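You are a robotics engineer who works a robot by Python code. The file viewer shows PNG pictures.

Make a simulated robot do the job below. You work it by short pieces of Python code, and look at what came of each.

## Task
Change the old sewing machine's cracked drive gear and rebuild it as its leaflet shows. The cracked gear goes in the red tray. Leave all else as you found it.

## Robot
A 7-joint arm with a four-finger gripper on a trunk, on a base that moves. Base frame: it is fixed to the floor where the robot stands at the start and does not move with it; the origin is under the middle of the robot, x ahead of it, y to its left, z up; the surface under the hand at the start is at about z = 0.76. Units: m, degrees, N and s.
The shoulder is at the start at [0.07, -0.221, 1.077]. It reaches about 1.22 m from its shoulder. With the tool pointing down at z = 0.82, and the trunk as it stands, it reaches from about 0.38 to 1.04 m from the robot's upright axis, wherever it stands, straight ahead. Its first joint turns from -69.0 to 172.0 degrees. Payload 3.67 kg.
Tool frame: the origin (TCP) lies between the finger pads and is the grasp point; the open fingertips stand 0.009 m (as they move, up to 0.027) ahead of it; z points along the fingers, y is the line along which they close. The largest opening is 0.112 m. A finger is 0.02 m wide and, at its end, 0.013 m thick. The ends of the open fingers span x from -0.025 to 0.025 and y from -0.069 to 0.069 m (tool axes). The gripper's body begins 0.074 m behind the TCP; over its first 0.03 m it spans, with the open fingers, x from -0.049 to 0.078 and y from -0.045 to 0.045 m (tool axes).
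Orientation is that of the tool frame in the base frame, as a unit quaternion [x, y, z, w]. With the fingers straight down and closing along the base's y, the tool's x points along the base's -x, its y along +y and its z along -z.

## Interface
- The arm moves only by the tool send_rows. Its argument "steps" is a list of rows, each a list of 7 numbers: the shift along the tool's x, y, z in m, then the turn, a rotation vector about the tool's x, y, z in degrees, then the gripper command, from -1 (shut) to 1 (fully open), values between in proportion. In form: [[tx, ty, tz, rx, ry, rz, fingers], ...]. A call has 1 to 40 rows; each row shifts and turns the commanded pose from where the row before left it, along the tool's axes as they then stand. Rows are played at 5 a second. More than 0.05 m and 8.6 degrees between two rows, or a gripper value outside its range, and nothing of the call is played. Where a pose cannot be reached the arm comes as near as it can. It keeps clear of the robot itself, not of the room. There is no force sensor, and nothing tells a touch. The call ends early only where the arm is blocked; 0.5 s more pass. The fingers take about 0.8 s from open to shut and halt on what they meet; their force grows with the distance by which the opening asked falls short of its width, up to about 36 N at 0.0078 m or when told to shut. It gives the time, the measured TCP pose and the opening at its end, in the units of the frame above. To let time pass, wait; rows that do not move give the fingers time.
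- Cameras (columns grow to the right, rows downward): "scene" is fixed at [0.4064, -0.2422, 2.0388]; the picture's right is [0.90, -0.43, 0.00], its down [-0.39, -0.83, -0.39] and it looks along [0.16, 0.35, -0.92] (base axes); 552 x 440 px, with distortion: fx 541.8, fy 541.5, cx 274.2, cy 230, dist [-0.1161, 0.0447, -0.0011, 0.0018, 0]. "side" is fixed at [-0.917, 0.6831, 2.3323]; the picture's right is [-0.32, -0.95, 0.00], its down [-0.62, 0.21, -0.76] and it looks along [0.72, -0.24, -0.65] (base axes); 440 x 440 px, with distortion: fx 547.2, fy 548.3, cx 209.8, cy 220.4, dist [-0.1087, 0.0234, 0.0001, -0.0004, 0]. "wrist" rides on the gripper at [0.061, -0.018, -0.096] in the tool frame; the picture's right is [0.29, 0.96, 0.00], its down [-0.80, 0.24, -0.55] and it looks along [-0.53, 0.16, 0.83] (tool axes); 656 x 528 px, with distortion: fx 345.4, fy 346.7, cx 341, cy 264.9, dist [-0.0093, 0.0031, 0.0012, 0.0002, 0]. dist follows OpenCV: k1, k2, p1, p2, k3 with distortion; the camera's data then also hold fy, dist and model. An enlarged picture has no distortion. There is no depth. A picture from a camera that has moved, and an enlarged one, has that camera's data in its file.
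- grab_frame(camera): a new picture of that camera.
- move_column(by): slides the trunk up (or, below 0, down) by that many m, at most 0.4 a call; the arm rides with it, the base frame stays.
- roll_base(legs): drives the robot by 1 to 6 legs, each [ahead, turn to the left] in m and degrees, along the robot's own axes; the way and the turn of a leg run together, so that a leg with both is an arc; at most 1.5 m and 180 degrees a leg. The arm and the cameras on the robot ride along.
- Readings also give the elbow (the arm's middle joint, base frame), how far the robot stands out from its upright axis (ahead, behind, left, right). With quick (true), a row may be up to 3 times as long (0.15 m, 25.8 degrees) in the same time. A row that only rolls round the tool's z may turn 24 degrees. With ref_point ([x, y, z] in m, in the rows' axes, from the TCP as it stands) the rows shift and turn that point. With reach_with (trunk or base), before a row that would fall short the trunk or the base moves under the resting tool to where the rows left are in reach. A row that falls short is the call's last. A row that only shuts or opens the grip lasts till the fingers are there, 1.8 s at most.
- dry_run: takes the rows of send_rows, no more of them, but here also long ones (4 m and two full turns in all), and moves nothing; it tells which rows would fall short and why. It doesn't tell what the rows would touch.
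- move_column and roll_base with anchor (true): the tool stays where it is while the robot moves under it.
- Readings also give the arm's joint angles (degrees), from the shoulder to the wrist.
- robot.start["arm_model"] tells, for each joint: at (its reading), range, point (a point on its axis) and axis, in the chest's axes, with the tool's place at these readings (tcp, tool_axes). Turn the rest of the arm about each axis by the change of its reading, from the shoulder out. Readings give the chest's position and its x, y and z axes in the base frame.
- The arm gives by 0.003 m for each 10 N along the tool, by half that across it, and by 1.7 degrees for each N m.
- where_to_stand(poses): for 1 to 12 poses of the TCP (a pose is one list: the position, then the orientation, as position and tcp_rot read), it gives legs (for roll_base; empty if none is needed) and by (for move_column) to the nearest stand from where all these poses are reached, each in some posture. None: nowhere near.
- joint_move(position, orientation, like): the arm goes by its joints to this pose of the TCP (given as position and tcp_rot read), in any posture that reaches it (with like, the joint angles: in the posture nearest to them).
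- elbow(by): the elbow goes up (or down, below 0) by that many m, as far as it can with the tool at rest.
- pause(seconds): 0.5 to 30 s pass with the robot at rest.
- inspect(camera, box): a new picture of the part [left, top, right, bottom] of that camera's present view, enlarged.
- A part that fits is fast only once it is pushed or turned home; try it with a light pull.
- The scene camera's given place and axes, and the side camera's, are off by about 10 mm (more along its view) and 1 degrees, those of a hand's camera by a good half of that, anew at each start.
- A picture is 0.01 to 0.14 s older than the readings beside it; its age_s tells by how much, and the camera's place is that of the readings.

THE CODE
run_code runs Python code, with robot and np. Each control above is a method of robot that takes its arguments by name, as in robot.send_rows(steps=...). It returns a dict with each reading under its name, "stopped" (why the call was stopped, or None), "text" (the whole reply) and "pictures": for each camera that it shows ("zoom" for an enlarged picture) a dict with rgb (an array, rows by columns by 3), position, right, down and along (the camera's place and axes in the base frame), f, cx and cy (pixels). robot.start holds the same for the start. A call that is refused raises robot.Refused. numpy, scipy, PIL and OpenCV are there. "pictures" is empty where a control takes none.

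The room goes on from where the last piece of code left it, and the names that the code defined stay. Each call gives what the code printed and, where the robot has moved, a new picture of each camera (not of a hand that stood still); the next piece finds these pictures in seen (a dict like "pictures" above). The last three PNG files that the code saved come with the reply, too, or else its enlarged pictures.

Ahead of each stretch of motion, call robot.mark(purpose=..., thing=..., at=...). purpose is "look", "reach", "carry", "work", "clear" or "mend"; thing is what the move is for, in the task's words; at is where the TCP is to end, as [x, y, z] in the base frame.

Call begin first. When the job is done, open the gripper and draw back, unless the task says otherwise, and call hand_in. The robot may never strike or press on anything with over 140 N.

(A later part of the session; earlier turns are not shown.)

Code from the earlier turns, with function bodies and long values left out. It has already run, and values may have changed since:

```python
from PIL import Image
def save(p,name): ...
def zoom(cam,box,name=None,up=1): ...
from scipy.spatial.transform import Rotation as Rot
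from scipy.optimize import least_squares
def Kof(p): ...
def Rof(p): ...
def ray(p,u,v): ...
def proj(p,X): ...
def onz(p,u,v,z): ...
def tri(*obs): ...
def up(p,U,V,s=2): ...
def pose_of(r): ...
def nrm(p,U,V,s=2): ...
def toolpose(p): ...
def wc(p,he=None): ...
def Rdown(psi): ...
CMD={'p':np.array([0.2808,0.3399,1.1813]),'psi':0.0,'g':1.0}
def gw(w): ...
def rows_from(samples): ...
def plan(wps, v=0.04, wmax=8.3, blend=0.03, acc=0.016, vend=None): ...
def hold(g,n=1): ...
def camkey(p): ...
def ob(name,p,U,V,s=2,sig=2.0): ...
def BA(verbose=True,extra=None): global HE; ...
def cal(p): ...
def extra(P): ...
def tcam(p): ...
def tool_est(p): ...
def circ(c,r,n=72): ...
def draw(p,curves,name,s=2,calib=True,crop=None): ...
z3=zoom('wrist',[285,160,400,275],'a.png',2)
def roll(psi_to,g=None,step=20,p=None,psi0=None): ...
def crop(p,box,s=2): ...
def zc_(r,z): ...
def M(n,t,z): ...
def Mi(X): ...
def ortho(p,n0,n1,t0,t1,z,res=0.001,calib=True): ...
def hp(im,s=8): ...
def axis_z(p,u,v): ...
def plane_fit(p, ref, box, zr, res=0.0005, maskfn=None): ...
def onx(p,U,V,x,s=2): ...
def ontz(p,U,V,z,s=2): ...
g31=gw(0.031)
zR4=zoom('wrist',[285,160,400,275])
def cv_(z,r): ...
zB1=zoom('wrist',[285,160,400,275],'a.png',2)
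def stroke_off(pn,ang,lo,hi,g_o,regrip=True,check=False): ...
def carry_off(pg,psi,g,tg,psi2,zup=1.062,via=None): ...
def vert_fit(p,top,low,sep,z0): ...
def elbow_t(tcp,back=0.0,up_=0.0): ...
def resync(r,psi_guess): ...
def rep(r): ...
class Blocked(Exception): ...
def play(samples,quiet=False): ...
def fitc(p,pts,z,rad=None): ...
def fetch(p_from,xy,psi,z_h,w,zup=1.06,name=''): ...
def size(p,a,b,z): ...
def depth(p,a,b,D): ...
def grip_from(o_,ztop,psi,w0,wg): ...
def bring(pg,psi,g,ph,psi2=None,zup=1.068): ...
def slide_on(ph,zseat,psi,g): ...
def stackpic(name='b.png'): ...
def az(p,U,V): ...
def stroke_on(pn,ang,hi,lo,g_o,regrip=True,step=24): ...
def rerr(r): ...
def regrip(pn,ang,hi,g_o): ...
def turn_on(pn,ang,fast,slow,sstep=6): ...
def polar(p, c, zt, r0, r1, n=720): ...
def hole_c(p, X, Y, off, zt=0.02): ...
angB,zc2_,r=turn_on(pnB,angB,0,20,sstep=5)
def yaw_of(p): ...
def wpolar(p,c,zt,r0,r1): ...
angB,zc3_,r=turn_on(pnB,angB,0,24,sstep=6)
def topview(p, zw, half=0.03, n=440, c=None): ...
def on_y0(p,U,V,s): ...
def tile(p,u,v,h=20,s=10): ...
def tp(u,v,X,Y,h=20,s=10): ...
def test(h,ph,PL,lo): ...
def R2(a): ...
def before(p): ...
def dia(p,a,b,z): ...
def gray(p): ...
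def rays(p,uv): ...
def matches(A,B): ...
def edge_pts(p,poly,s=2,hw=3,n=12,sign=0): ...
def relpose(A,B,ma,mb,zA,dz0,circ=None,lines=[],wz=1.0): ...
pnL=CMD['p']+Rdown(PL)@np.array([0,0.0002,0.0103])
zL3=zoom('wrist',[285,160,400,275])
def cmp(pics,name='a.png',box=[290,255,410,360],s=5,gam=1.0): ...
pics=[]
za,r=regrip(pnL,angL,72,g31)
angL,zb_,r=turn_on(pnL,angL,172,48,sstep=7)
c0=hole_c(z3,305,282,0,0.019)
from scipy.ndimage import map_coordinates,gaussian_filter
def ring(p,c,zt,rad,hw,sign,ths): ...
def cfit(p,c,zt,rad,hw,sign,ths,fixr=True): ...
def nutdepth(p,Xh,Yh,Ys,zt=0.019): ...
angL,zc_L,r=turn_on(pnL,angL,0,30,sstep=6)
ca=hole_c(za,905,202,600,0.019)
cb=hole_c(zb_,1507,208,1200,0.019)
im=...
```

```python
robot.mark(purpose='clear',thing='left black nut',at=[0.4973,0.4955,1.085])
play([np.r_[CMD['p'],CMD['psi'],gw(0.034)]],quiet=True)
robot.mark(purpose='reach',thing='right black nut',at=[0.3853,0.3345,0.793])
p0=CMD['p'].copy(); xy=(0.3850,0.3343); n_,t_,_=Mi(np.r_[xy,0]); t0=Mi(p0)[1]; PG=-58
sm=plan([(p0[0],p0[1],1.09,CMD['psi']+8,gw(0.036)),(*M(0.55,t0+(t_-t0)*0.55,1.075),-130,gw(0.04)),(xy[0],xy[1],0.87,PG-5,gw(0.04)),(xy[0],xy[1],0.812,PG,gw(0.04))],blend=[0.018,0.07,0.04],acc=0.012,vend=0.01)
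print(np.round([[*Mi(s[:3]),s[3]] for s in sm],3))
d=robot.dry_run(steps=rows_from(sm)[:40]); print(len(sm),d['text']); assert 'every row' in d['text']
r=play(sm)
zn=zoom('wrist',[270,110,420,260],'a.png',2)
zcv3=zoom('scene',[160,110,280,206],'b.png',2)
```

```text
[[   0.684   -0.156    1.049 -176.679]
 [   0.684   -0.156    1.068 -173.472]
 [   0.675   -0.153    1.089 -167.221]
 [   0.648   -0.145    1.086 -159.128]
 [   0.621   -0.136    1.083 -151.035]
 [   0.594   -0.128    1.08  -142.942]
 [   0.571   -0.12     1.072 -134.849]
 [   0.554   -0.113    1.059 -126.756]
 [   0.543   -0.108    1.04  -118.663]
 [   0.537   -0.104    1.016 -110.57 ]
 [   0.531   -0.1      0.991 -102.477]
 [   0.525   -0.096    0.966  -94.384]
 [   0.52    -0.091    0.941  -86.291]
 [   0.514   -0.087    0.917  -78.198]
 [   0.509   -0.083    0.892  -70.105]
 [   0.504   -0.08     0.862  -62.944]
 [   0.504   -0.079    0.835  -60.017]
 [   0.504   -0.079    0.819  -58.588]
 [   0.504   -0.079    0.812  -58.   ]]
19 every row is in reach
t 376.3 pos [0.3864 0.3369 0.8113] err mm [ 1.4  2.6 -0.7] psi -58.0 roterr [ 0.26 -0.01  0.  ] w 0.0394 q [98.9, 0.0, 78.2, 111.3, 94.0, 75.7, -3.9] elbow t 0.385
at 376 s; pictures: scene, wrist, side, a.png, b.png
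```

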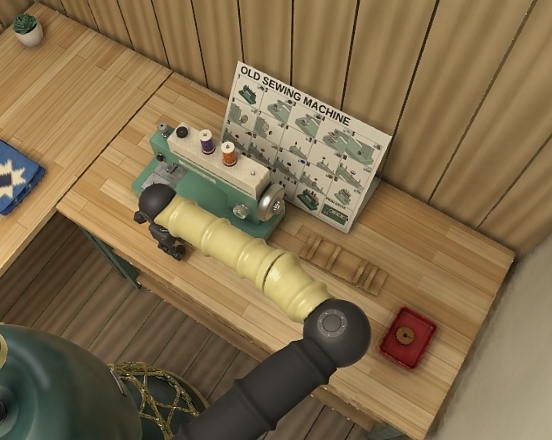

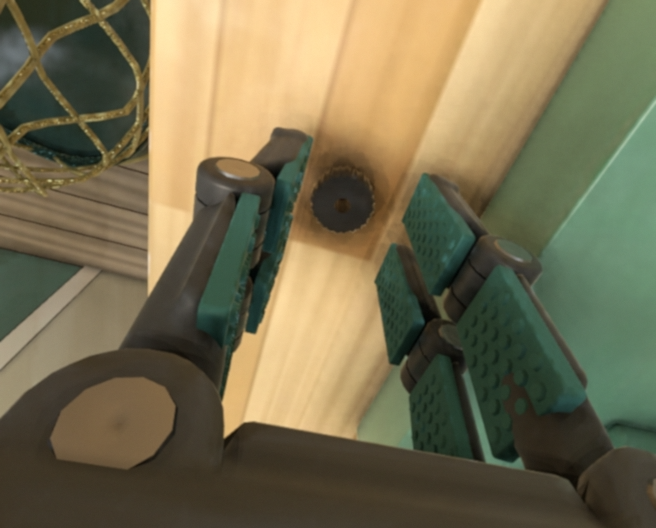

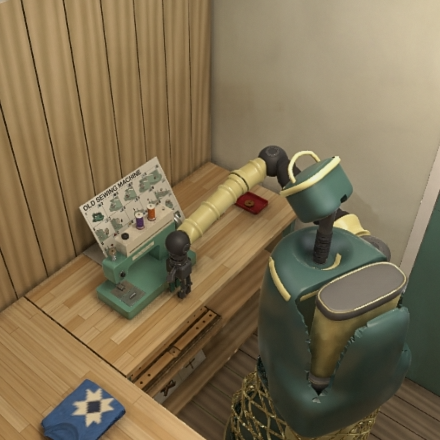

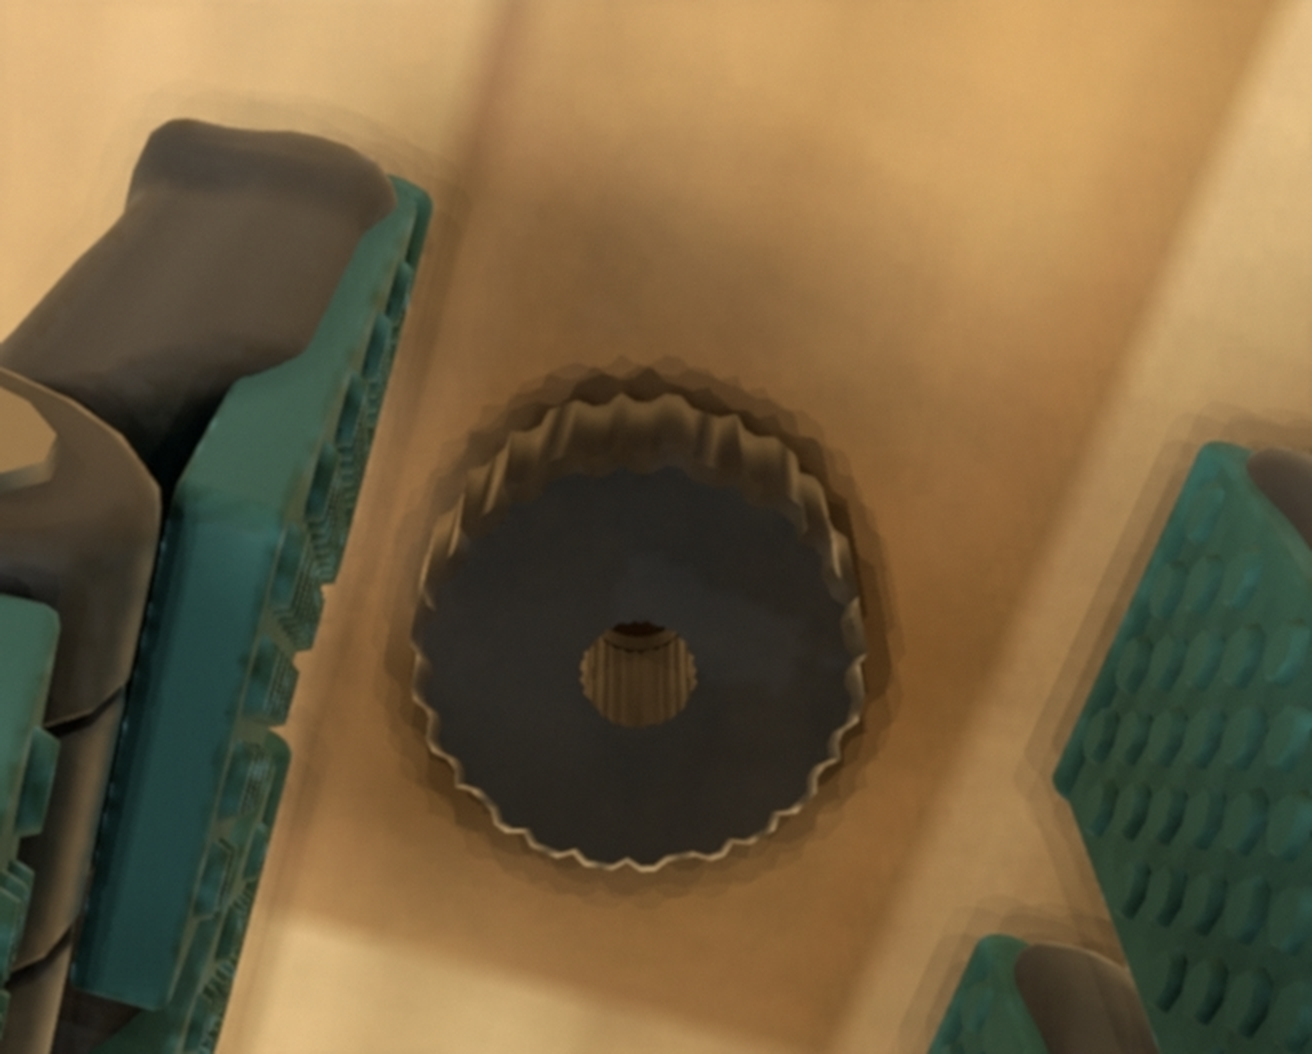

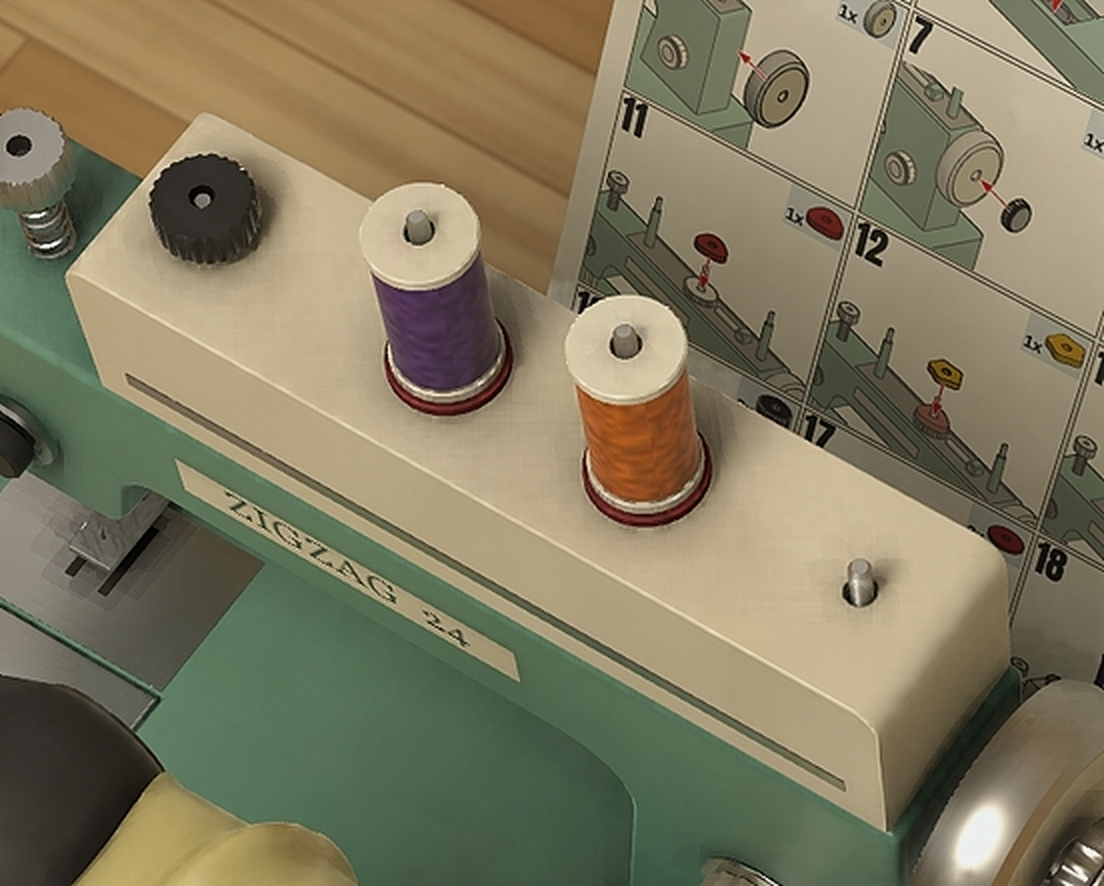

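```python
zt=zc_(r,zn)-0.7735
o_=ontz(zn,638,675,zt); print(o_)
pg,r=grip_from(o_,0.0195,PG,0.04,None)
zg=zoom('wrist',[285,160,400,275],'b.png',2)
assert 0.02<r['gripper_width']<0.027
robot.mark(purpose='carry',thing='right black nut',at=[0.6021,0.3276,1.044])
ph=np.array([0.6018,0.3272,1.097]); PR=58
t0=Mi(pg)[1]; t1=Mi(ph)[1]
sm=plan([(pg[0],pg[1],0.86,PG+5,-1),(*M(0.555,t1-0.02,1.115),25,-1),(ph[0],ph[1],1.115,PR,-1),(*ph,PR,-1)],blend=[0.04,0.07,0.02],acc=0.012,vend=0.006)
print(np.round([[*Mi(s[:3]),s[3]] for s in sm],3))
d=robot.dry_run(steps=rows_from(sm)[:40]); print(len(sm),d['text']); assert 'every row' in d['text']
r=play(sm)
zR1=zoom('wrist',[270,110,420,260],'a.png',2); WR1=robot.grab_frame(camera='wrist')['pictures']['wrist']; rR1=r
Image.fromarray(crop(WR1,[0,0,656,528],2)).save('c.png')
```

```text
[-0.0007 -0.0018  0.0381]
grip at [0.3839 0.3327 0.7934]
t 378.3 pos [0.3853 0.3349 0.793 ] err mm [ 1.4  2.2 -0.4] psi -58.0 roterr [ 0.2  -0.11  0.1 ] w 0.0231 q [97.9, -0.2, 76.7, 111.4, 92.5, 74.7, -3.4] elbow t 0.38
[[  0.502  -0.079   0.802 -57.377]
 [  0.502  -0.079   0.822 -55.864]
 [  0.503  -0.077   0.854 -52.468]
 [  0.508  -0.068   0.887 -44.672]
 [  0.513  -0.057   0.914 -36.474]
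 [  0.519  -0.047   0.941 -28.277]
 [  0.524  -0.036   0.968 -20.079]
 [  0.53   -0.026   0.994 -11.881]
 [  0.535  -0.015   1.021  -3.683]
 [  0.541  -0.005   1.048   4.514]
 [  0.547   0.006   1.075  12.712]
 [  0.558   0.015   1.095  20.91 ]
 [  0.577   0.023   1.109  29.108]
 [  0.603   0.029   1.115  37.305]
 [  0.63    0.033   1.115  44.314]
 [  0.653   0.037   1.115  50.094]
 [  0.671   0.04    1.115  54.644]
 [  0.683   0.041   1.111  57.778]
 [  0.684   0.042   1.101  58.   ]
 [  0.684   0.042   1.097  58.   ]]
20 every row is in reach
t 382.6 pos [0.6019 0.3263 1.097 ] err mm [ 0.1 -0.9  0. ] psi 58.0 roterr [ 0.31 -0.09 -0.  ] w 0.0231 q [106.0, 5.6, 97.8, 84.9, 105.1, 100.0, -148.0] elbow t 0.42
at 383 s; pictures: scene, wrist, side, b.png, a.png, c.png
```

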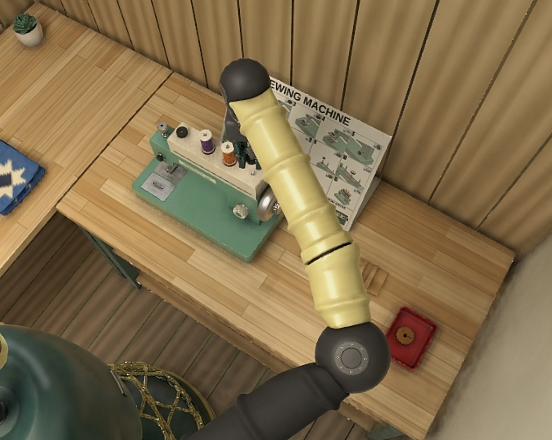

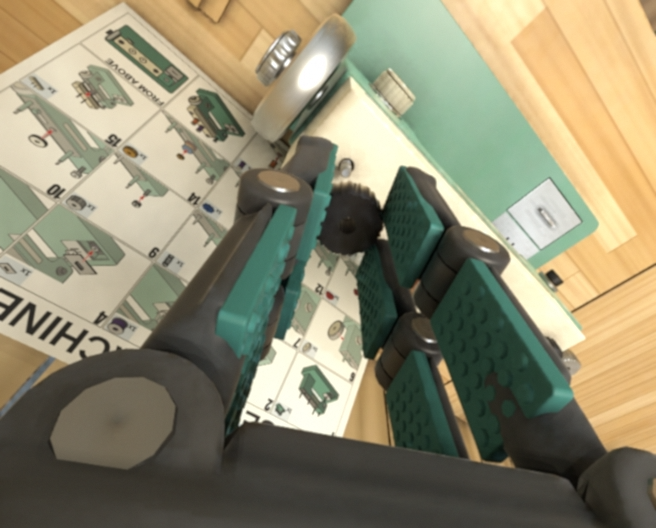

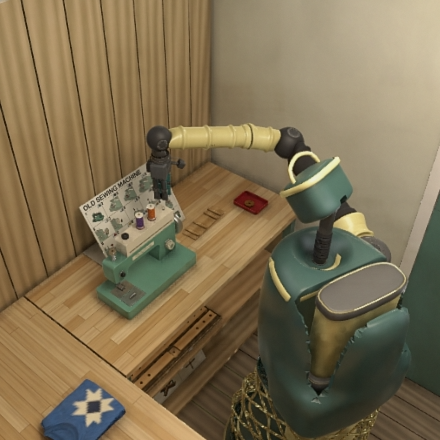

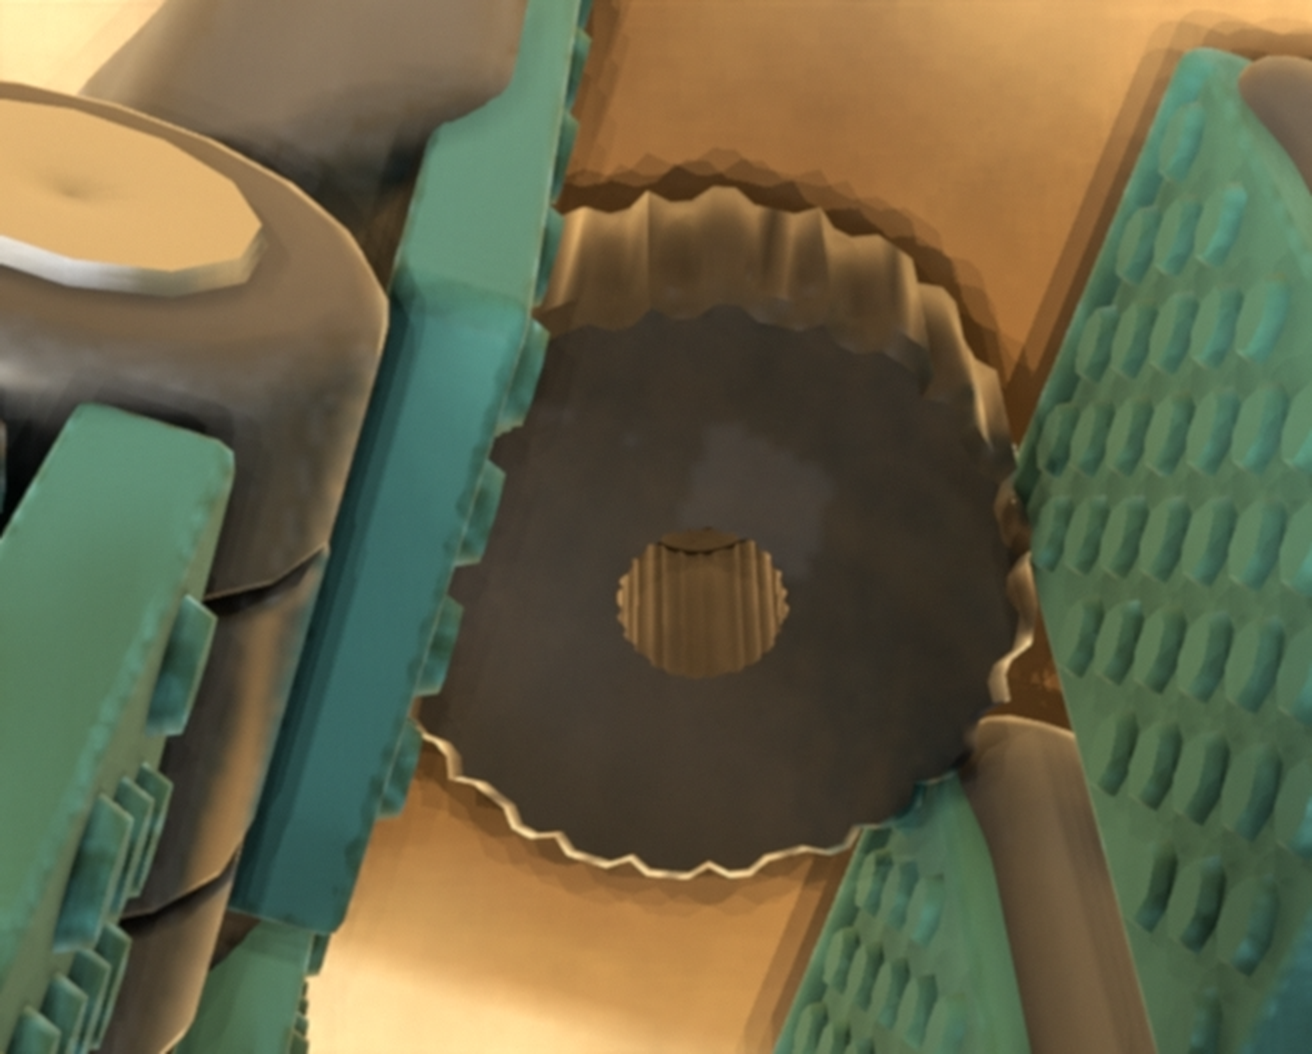

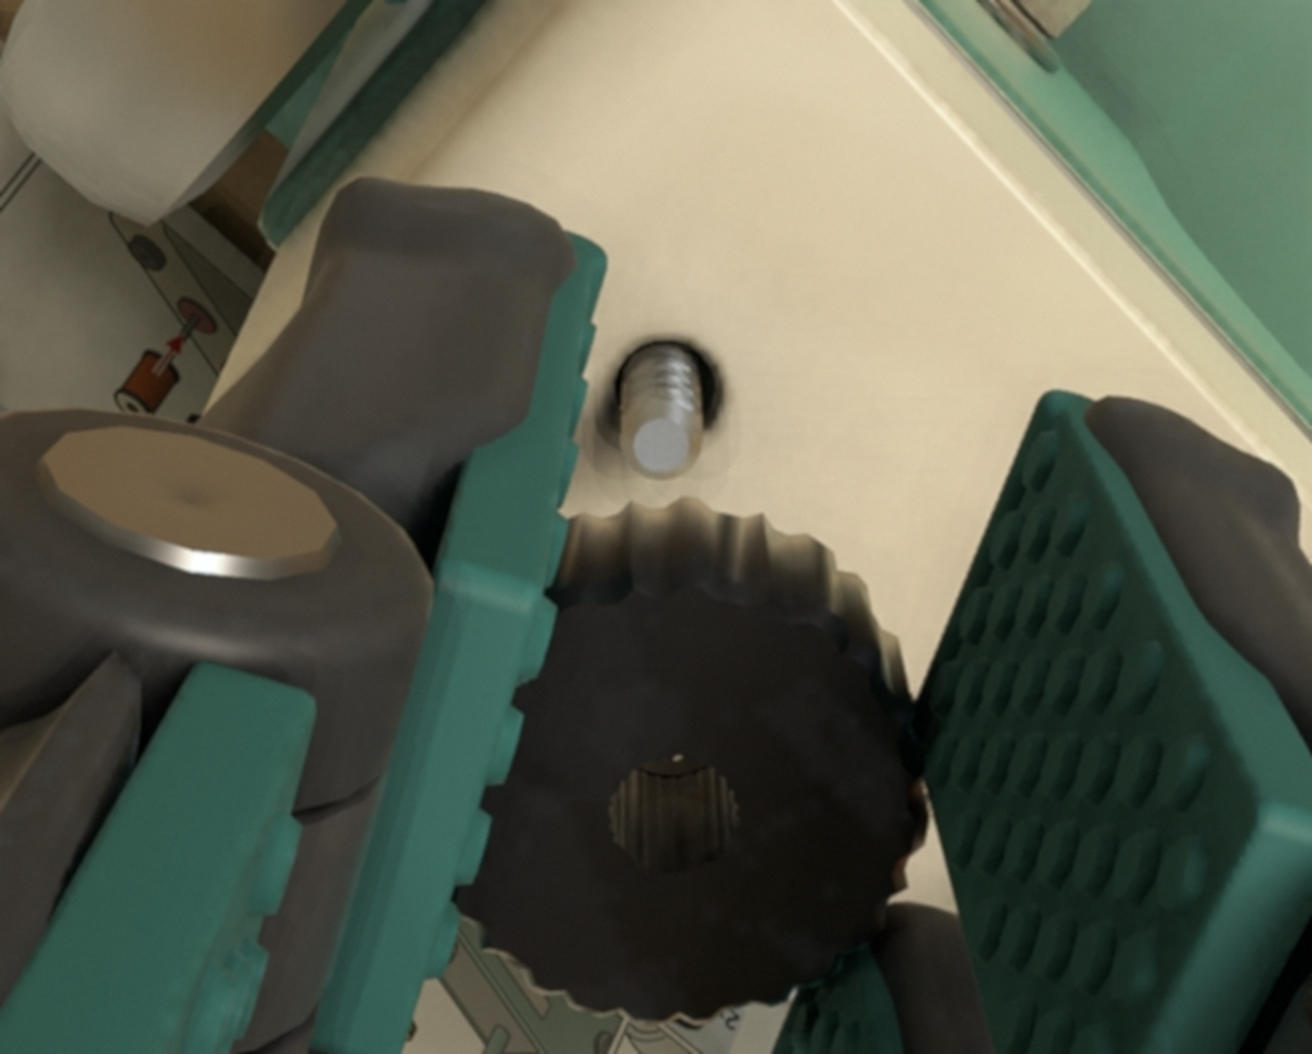

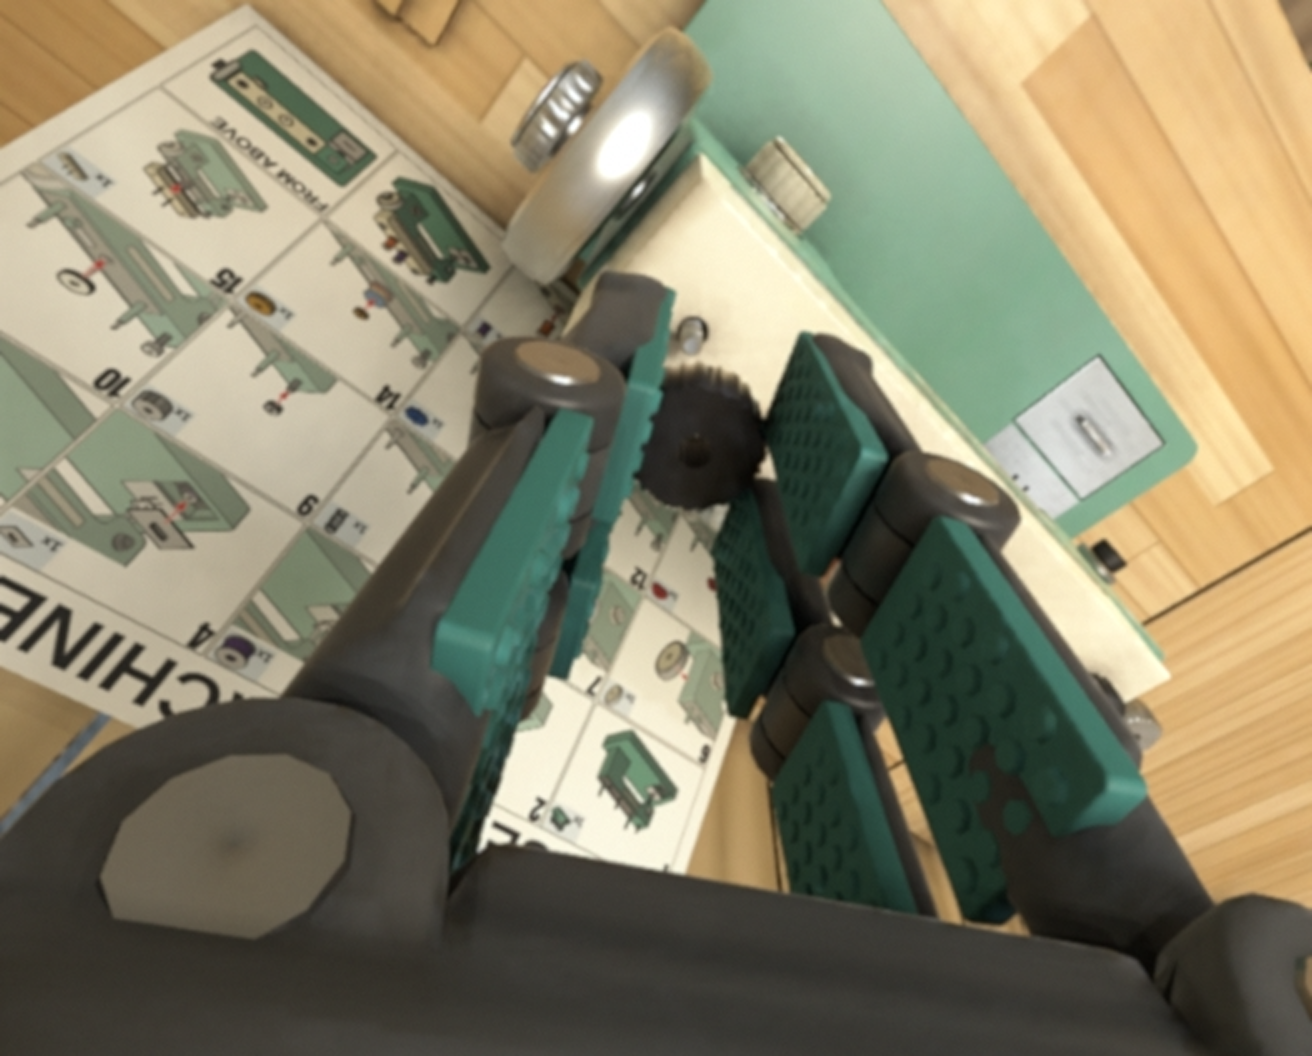

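```python
zT=zc_(rR1,zR1); print(zT)
st=ontz(zR1,660.5,445,zT-1.0205); hl=ontz(zR1,674,813,0.0195); print('stud',st*1000,'hole',hl*1000)
print('stud dia',dia(zR1,(619,430),(703,430),zT-1.0195))
dxy=np.r_[st[:2]-hl[:2],0]; dW=Rdown(PR)@dxy; print(dW)
pl=CMD['p']+dW; pl[2]=CMD['p'][2]-(zT-1.0555); print(pl)
r=play(plan([(pl[0],pl[1],1.08,PR,-1),(*pl,PR,-1)],v=0.015,acc=0.007,blend=0.01,vend=0.004))
zR2=zoom('wrist',[270,110,420,260],'a.png',2); WR2=robot.grab_frame(camera='wrist')['pictures']['wrist']; rR2=r
Image.fromarray(crop(WR2,[0,0,656,528],2)).save('c.png')
ma,mb=matches(WR1,WR2); dz0=zT-zc_(rR2,zR2); print(len(ma),dz0)
for dz_ in (dz0,dz0-0.0015):
    x,res=relpose(WR1,WR2,ma,mb,zT-1.0095,dz_)
    stB=Rot.from_rotvec(x[:3]).as_matrix().T@(st-x[3:6])
    print(np.round(np.degrees(x[:3]),2),np.round(x[3:]*1000,2),'stud in tool mm',np.round(stB*1000,2),np.median(abs(res[:len(ma)])))
```

```text
1.0971692936541872
stud [-0.1007 -0.395  76.6693] hole [ 0.5332 -0.2055 19.5   ]
stud dia 0.005977466828666729
[0.0005 0.0004 0.    ]
[0.6023 0.3276 1.0553]
t 384.4 pos [0.6007 0.327  1.0552] err mm [-1.6 -0.6 -0.1] psi 58.0 roterr [ 0.31 -0.09 -0.  ] w 0.0231 q [103.8, 6.1, 95.9, 86.9, 103.3, 97.5, -147.2] elbow t 0.429
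634 0.042198011009620284
[-0.04 -0.02  0.04] [-1.09  0.56 42.2 ] stud in tool mm [ 1.   -0.99 34.47] 0.4969552160046633
[-0.04 -0.02  0.04] [-1.06  0.54 40.7 ] stud in tool mm [ 0.97 -0.97 35.97] 0.49695525230950904
at 384 s; pictures: scene, wrist, side, a.png, c.png
```

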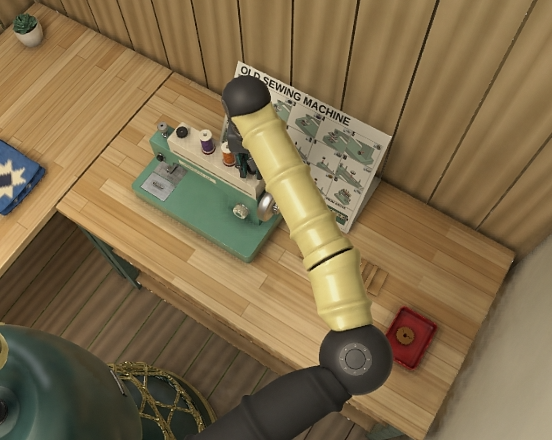

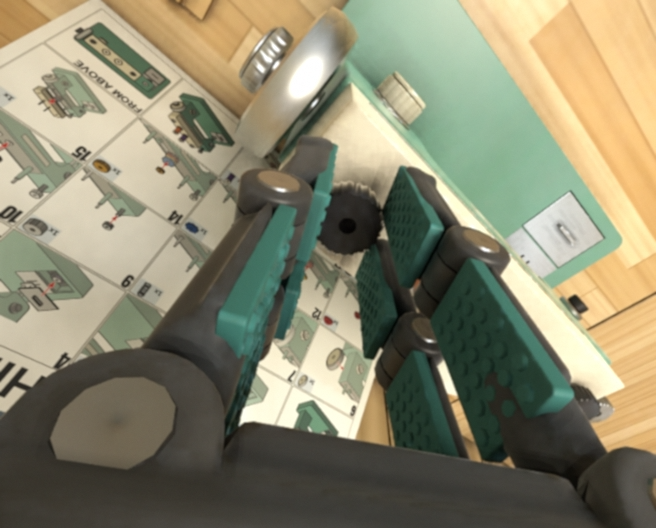

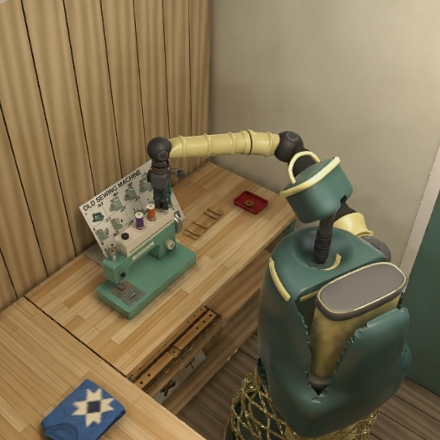

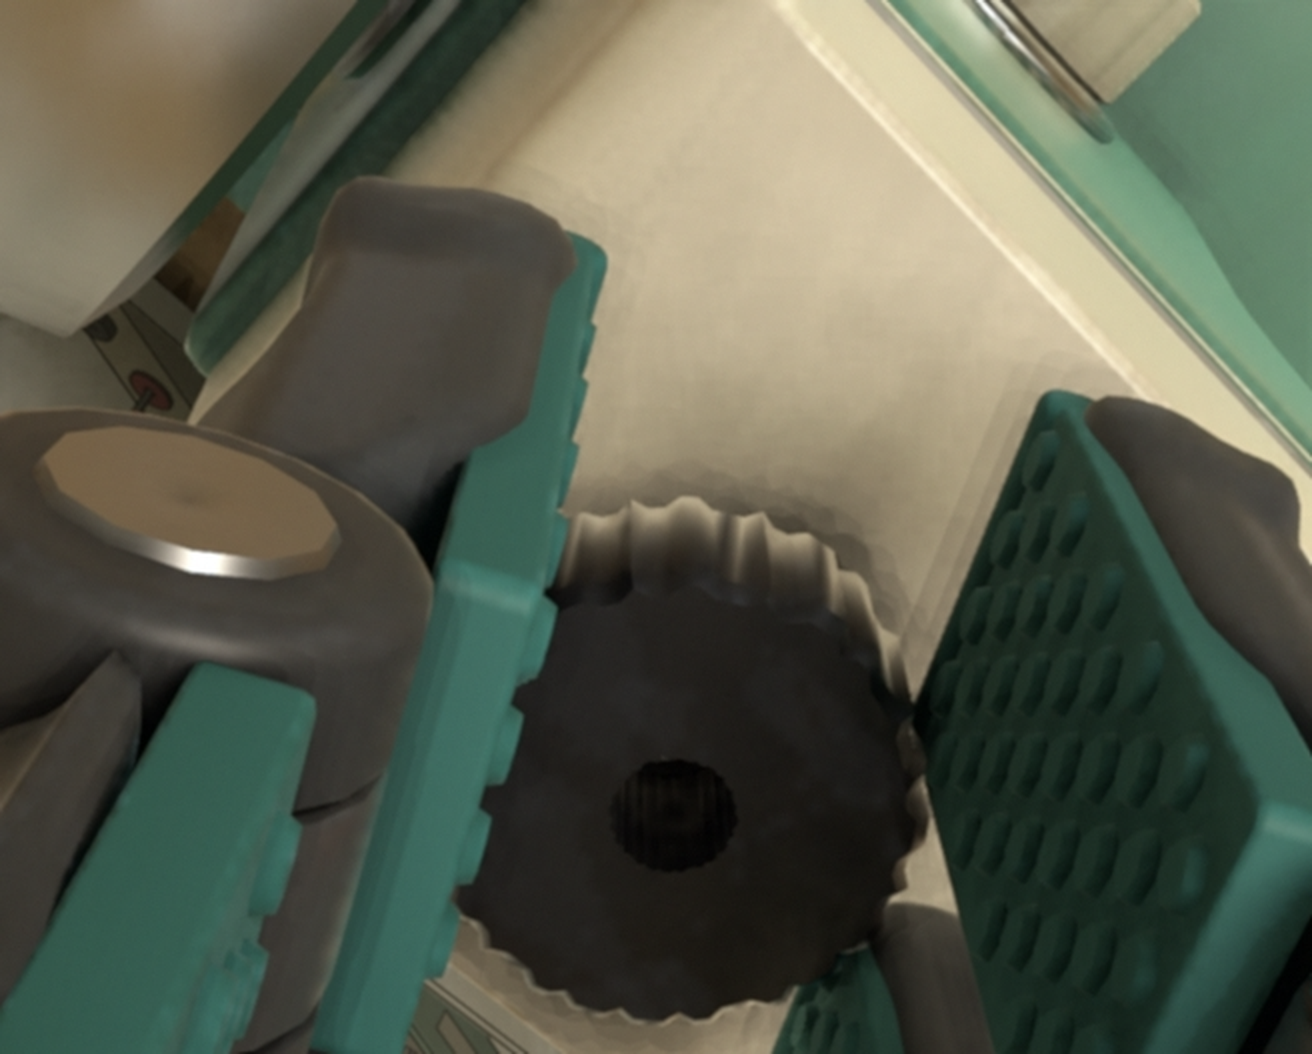

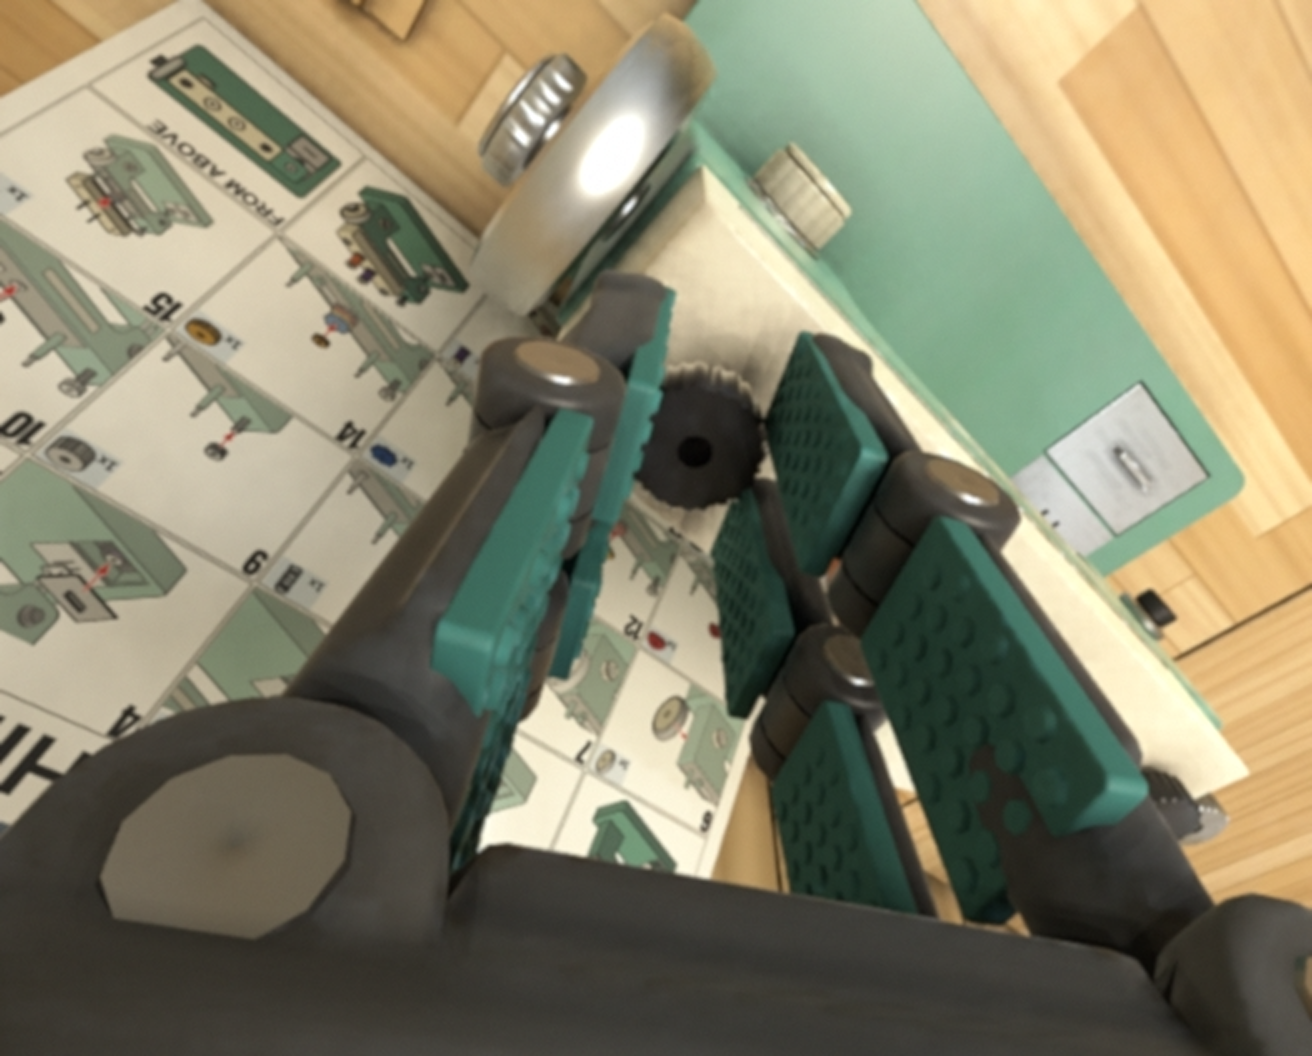

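```python
c=Rdown(PR)@np.array([0.00045,-0.00078,0]); pnR=CMD['p']+c-[0,0,0.0102]; print(pnR)
r=play(plan([(pnR[0],pnR[1],CMD['p'][2]-0.001,PR,-1),(*pnR,PR,-1)],v=0.004,acc=0.002,blend=0.0005))
zR3=zoom('wrist',[285,160,400,275]); print(zc_(r,zR3))
cmp([z3,zL3,zR3],gam=0.6)
print(r["joints allow a turn about the tool's z of"])
```

```text
[0.6027 0.3268 1.0451]
t 385.6 pos [0.6023 0.327  1.0451] err mm [-0.4  0.2 -0. ] psi 58.0 roterr [ 0.41 -0.03 -0.  ] w 0.0231 q [103.3, 6.3, 95.5, 87.4, 102.9, 97.0, -147.1] elbow t 0.432
1.0452504500302298
[350.0, -20.0]
at 386 s; pictures: scene, wrist, side, a.png
```

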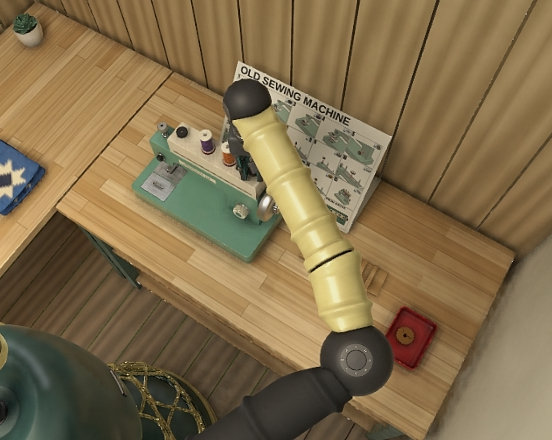

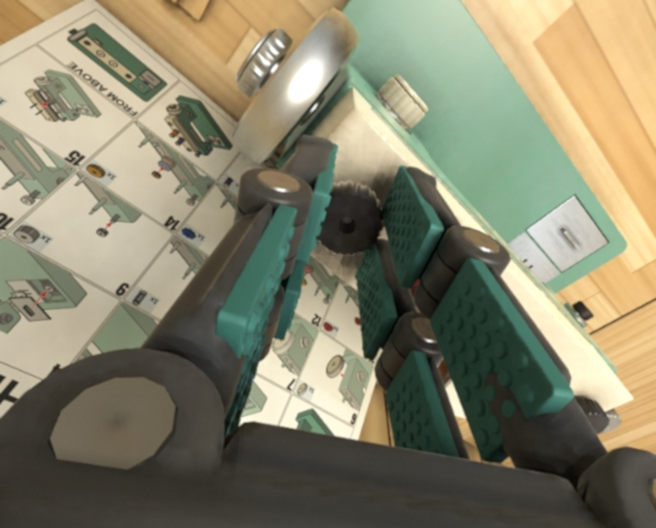

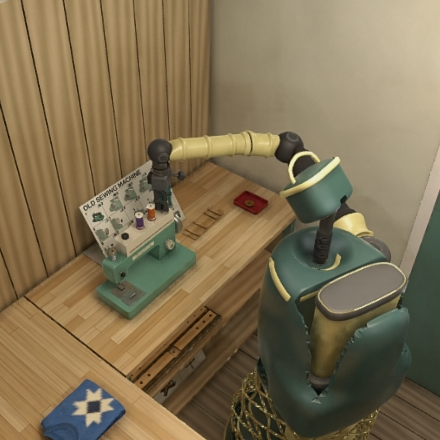

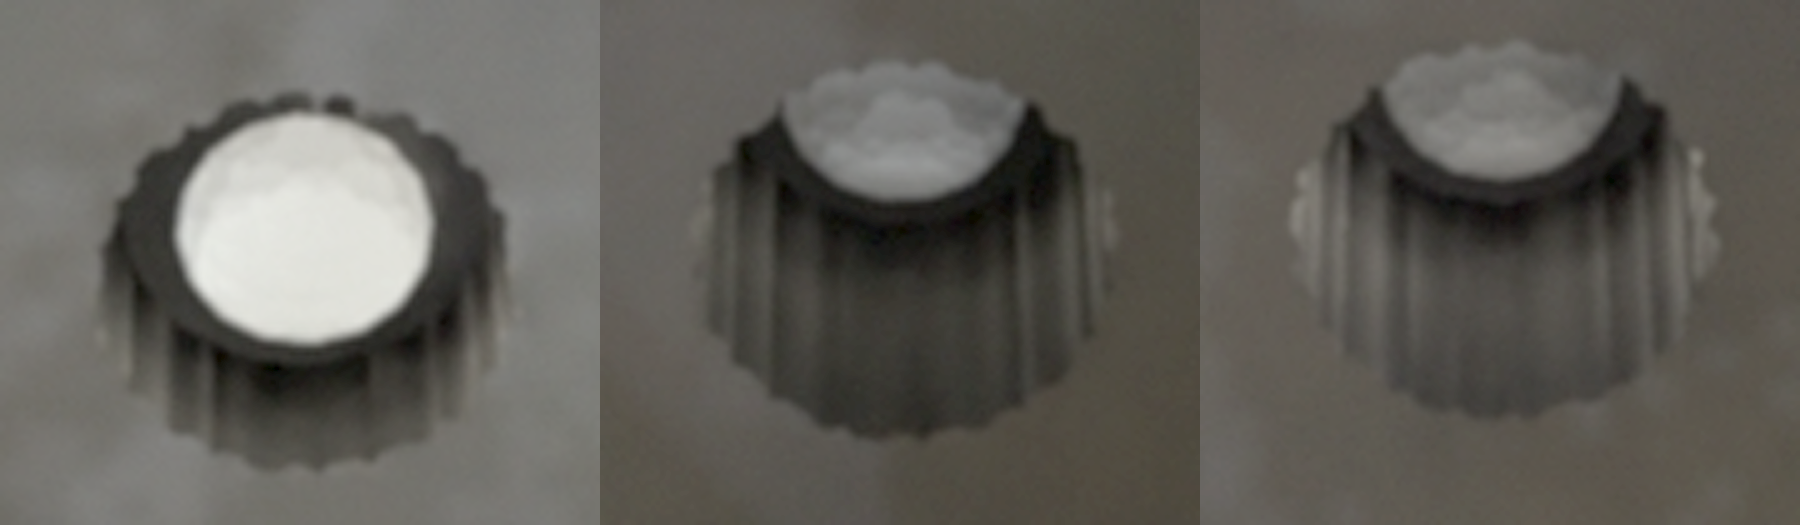

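```python
robot.mark(purpose='work',thing='right black nut',at=[0.6021,0.3276,1.041])
angR,zs1,r=stroke_on(pnR,0,PR,-256,g31,regrip=False)
cmp([z3,zR3,zs1],gam=0.6)
```

```text
t 389.3 ang 314 zerr 0.4 [0.6016, 0.3272, 1.0448] 0.0231 [130.6, 0.4, 61.2, 87.4, 135.0, 70.3, 152.3] roterr [ 0.41 -0.03 -0.03]
at 389 s; pictures: scene, wrist, side, a.png
```

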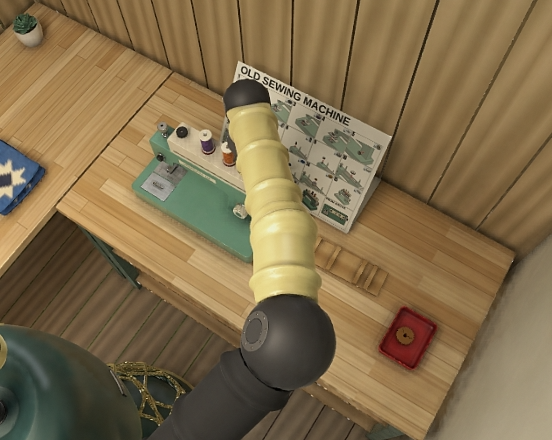

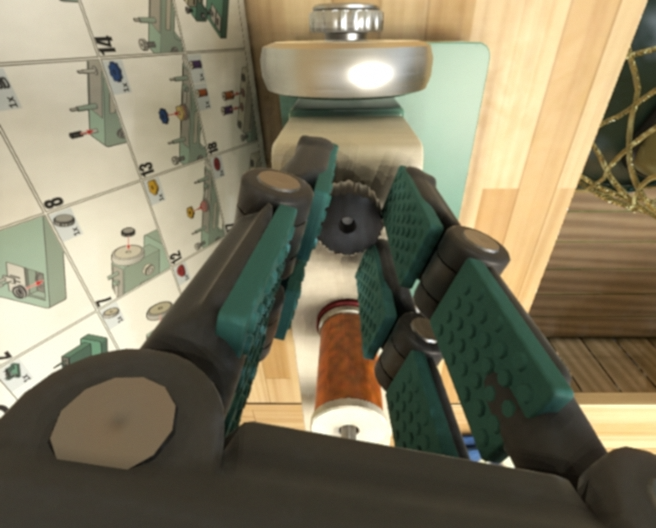

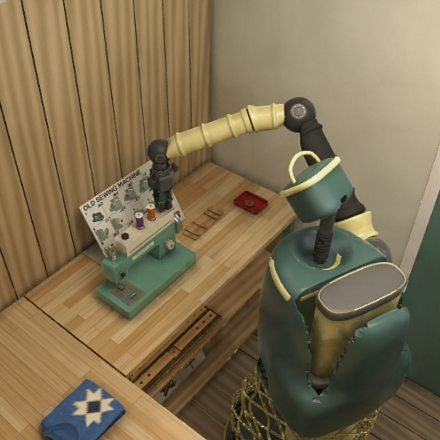

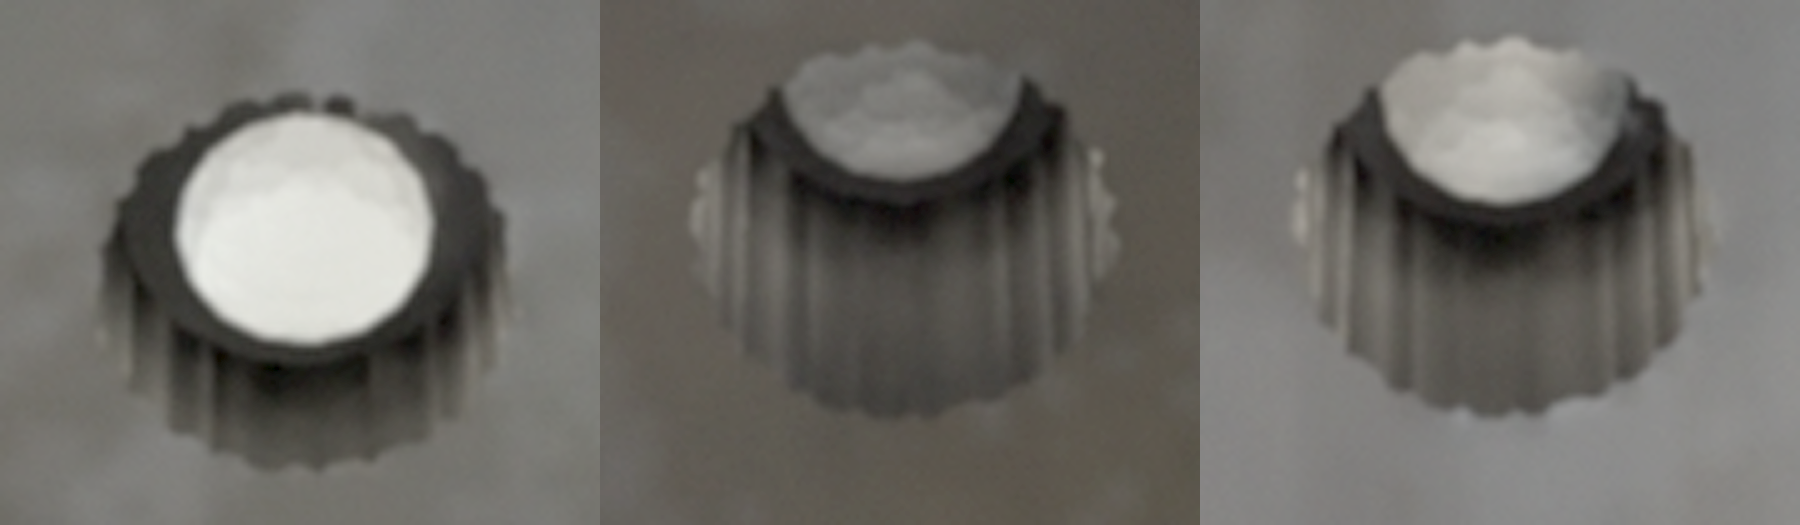

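```python
picsR=[]
for k in range(3):
    angR,z_,r=stroke_on(pnR,angR,60,-256,g31)
    picsR.append(z_)
cmp([zR4]+picsR,s=4,gam=0.6)
zq=zoom('side',[115,195,173,253],'b.png',2)
```

```text
t 397.2 ang 630 zerr 0.5 [0.6016, 0.3276, 1.0441] 0.0231 [130.0, 0.8, 61.9, 87.6, 134.0, 70.5, 152.8] roterr [ 0.34 -0.12  0.06]
t 405.2 ang 946 zerr 1.0 [0.6016, 0.3276, 1.0436] 0.0231 [129.1, 1.3, 63.1, 87.6, 132.6, 71.3, 153.6] roterr [ 0.41 -0.03  0.06]
t 413.3 ang 1262 zerr -0.4 [0.6021, 0.3261, 1.0409] 0.0227 [128.4, 1.5, 63.7, 87.7, 131.6, 71.7, 154.1] roterr [ 0.43 -0.19  0.13]
at 413 s; pictures: scene, wrist, side, a.png, b.png
```

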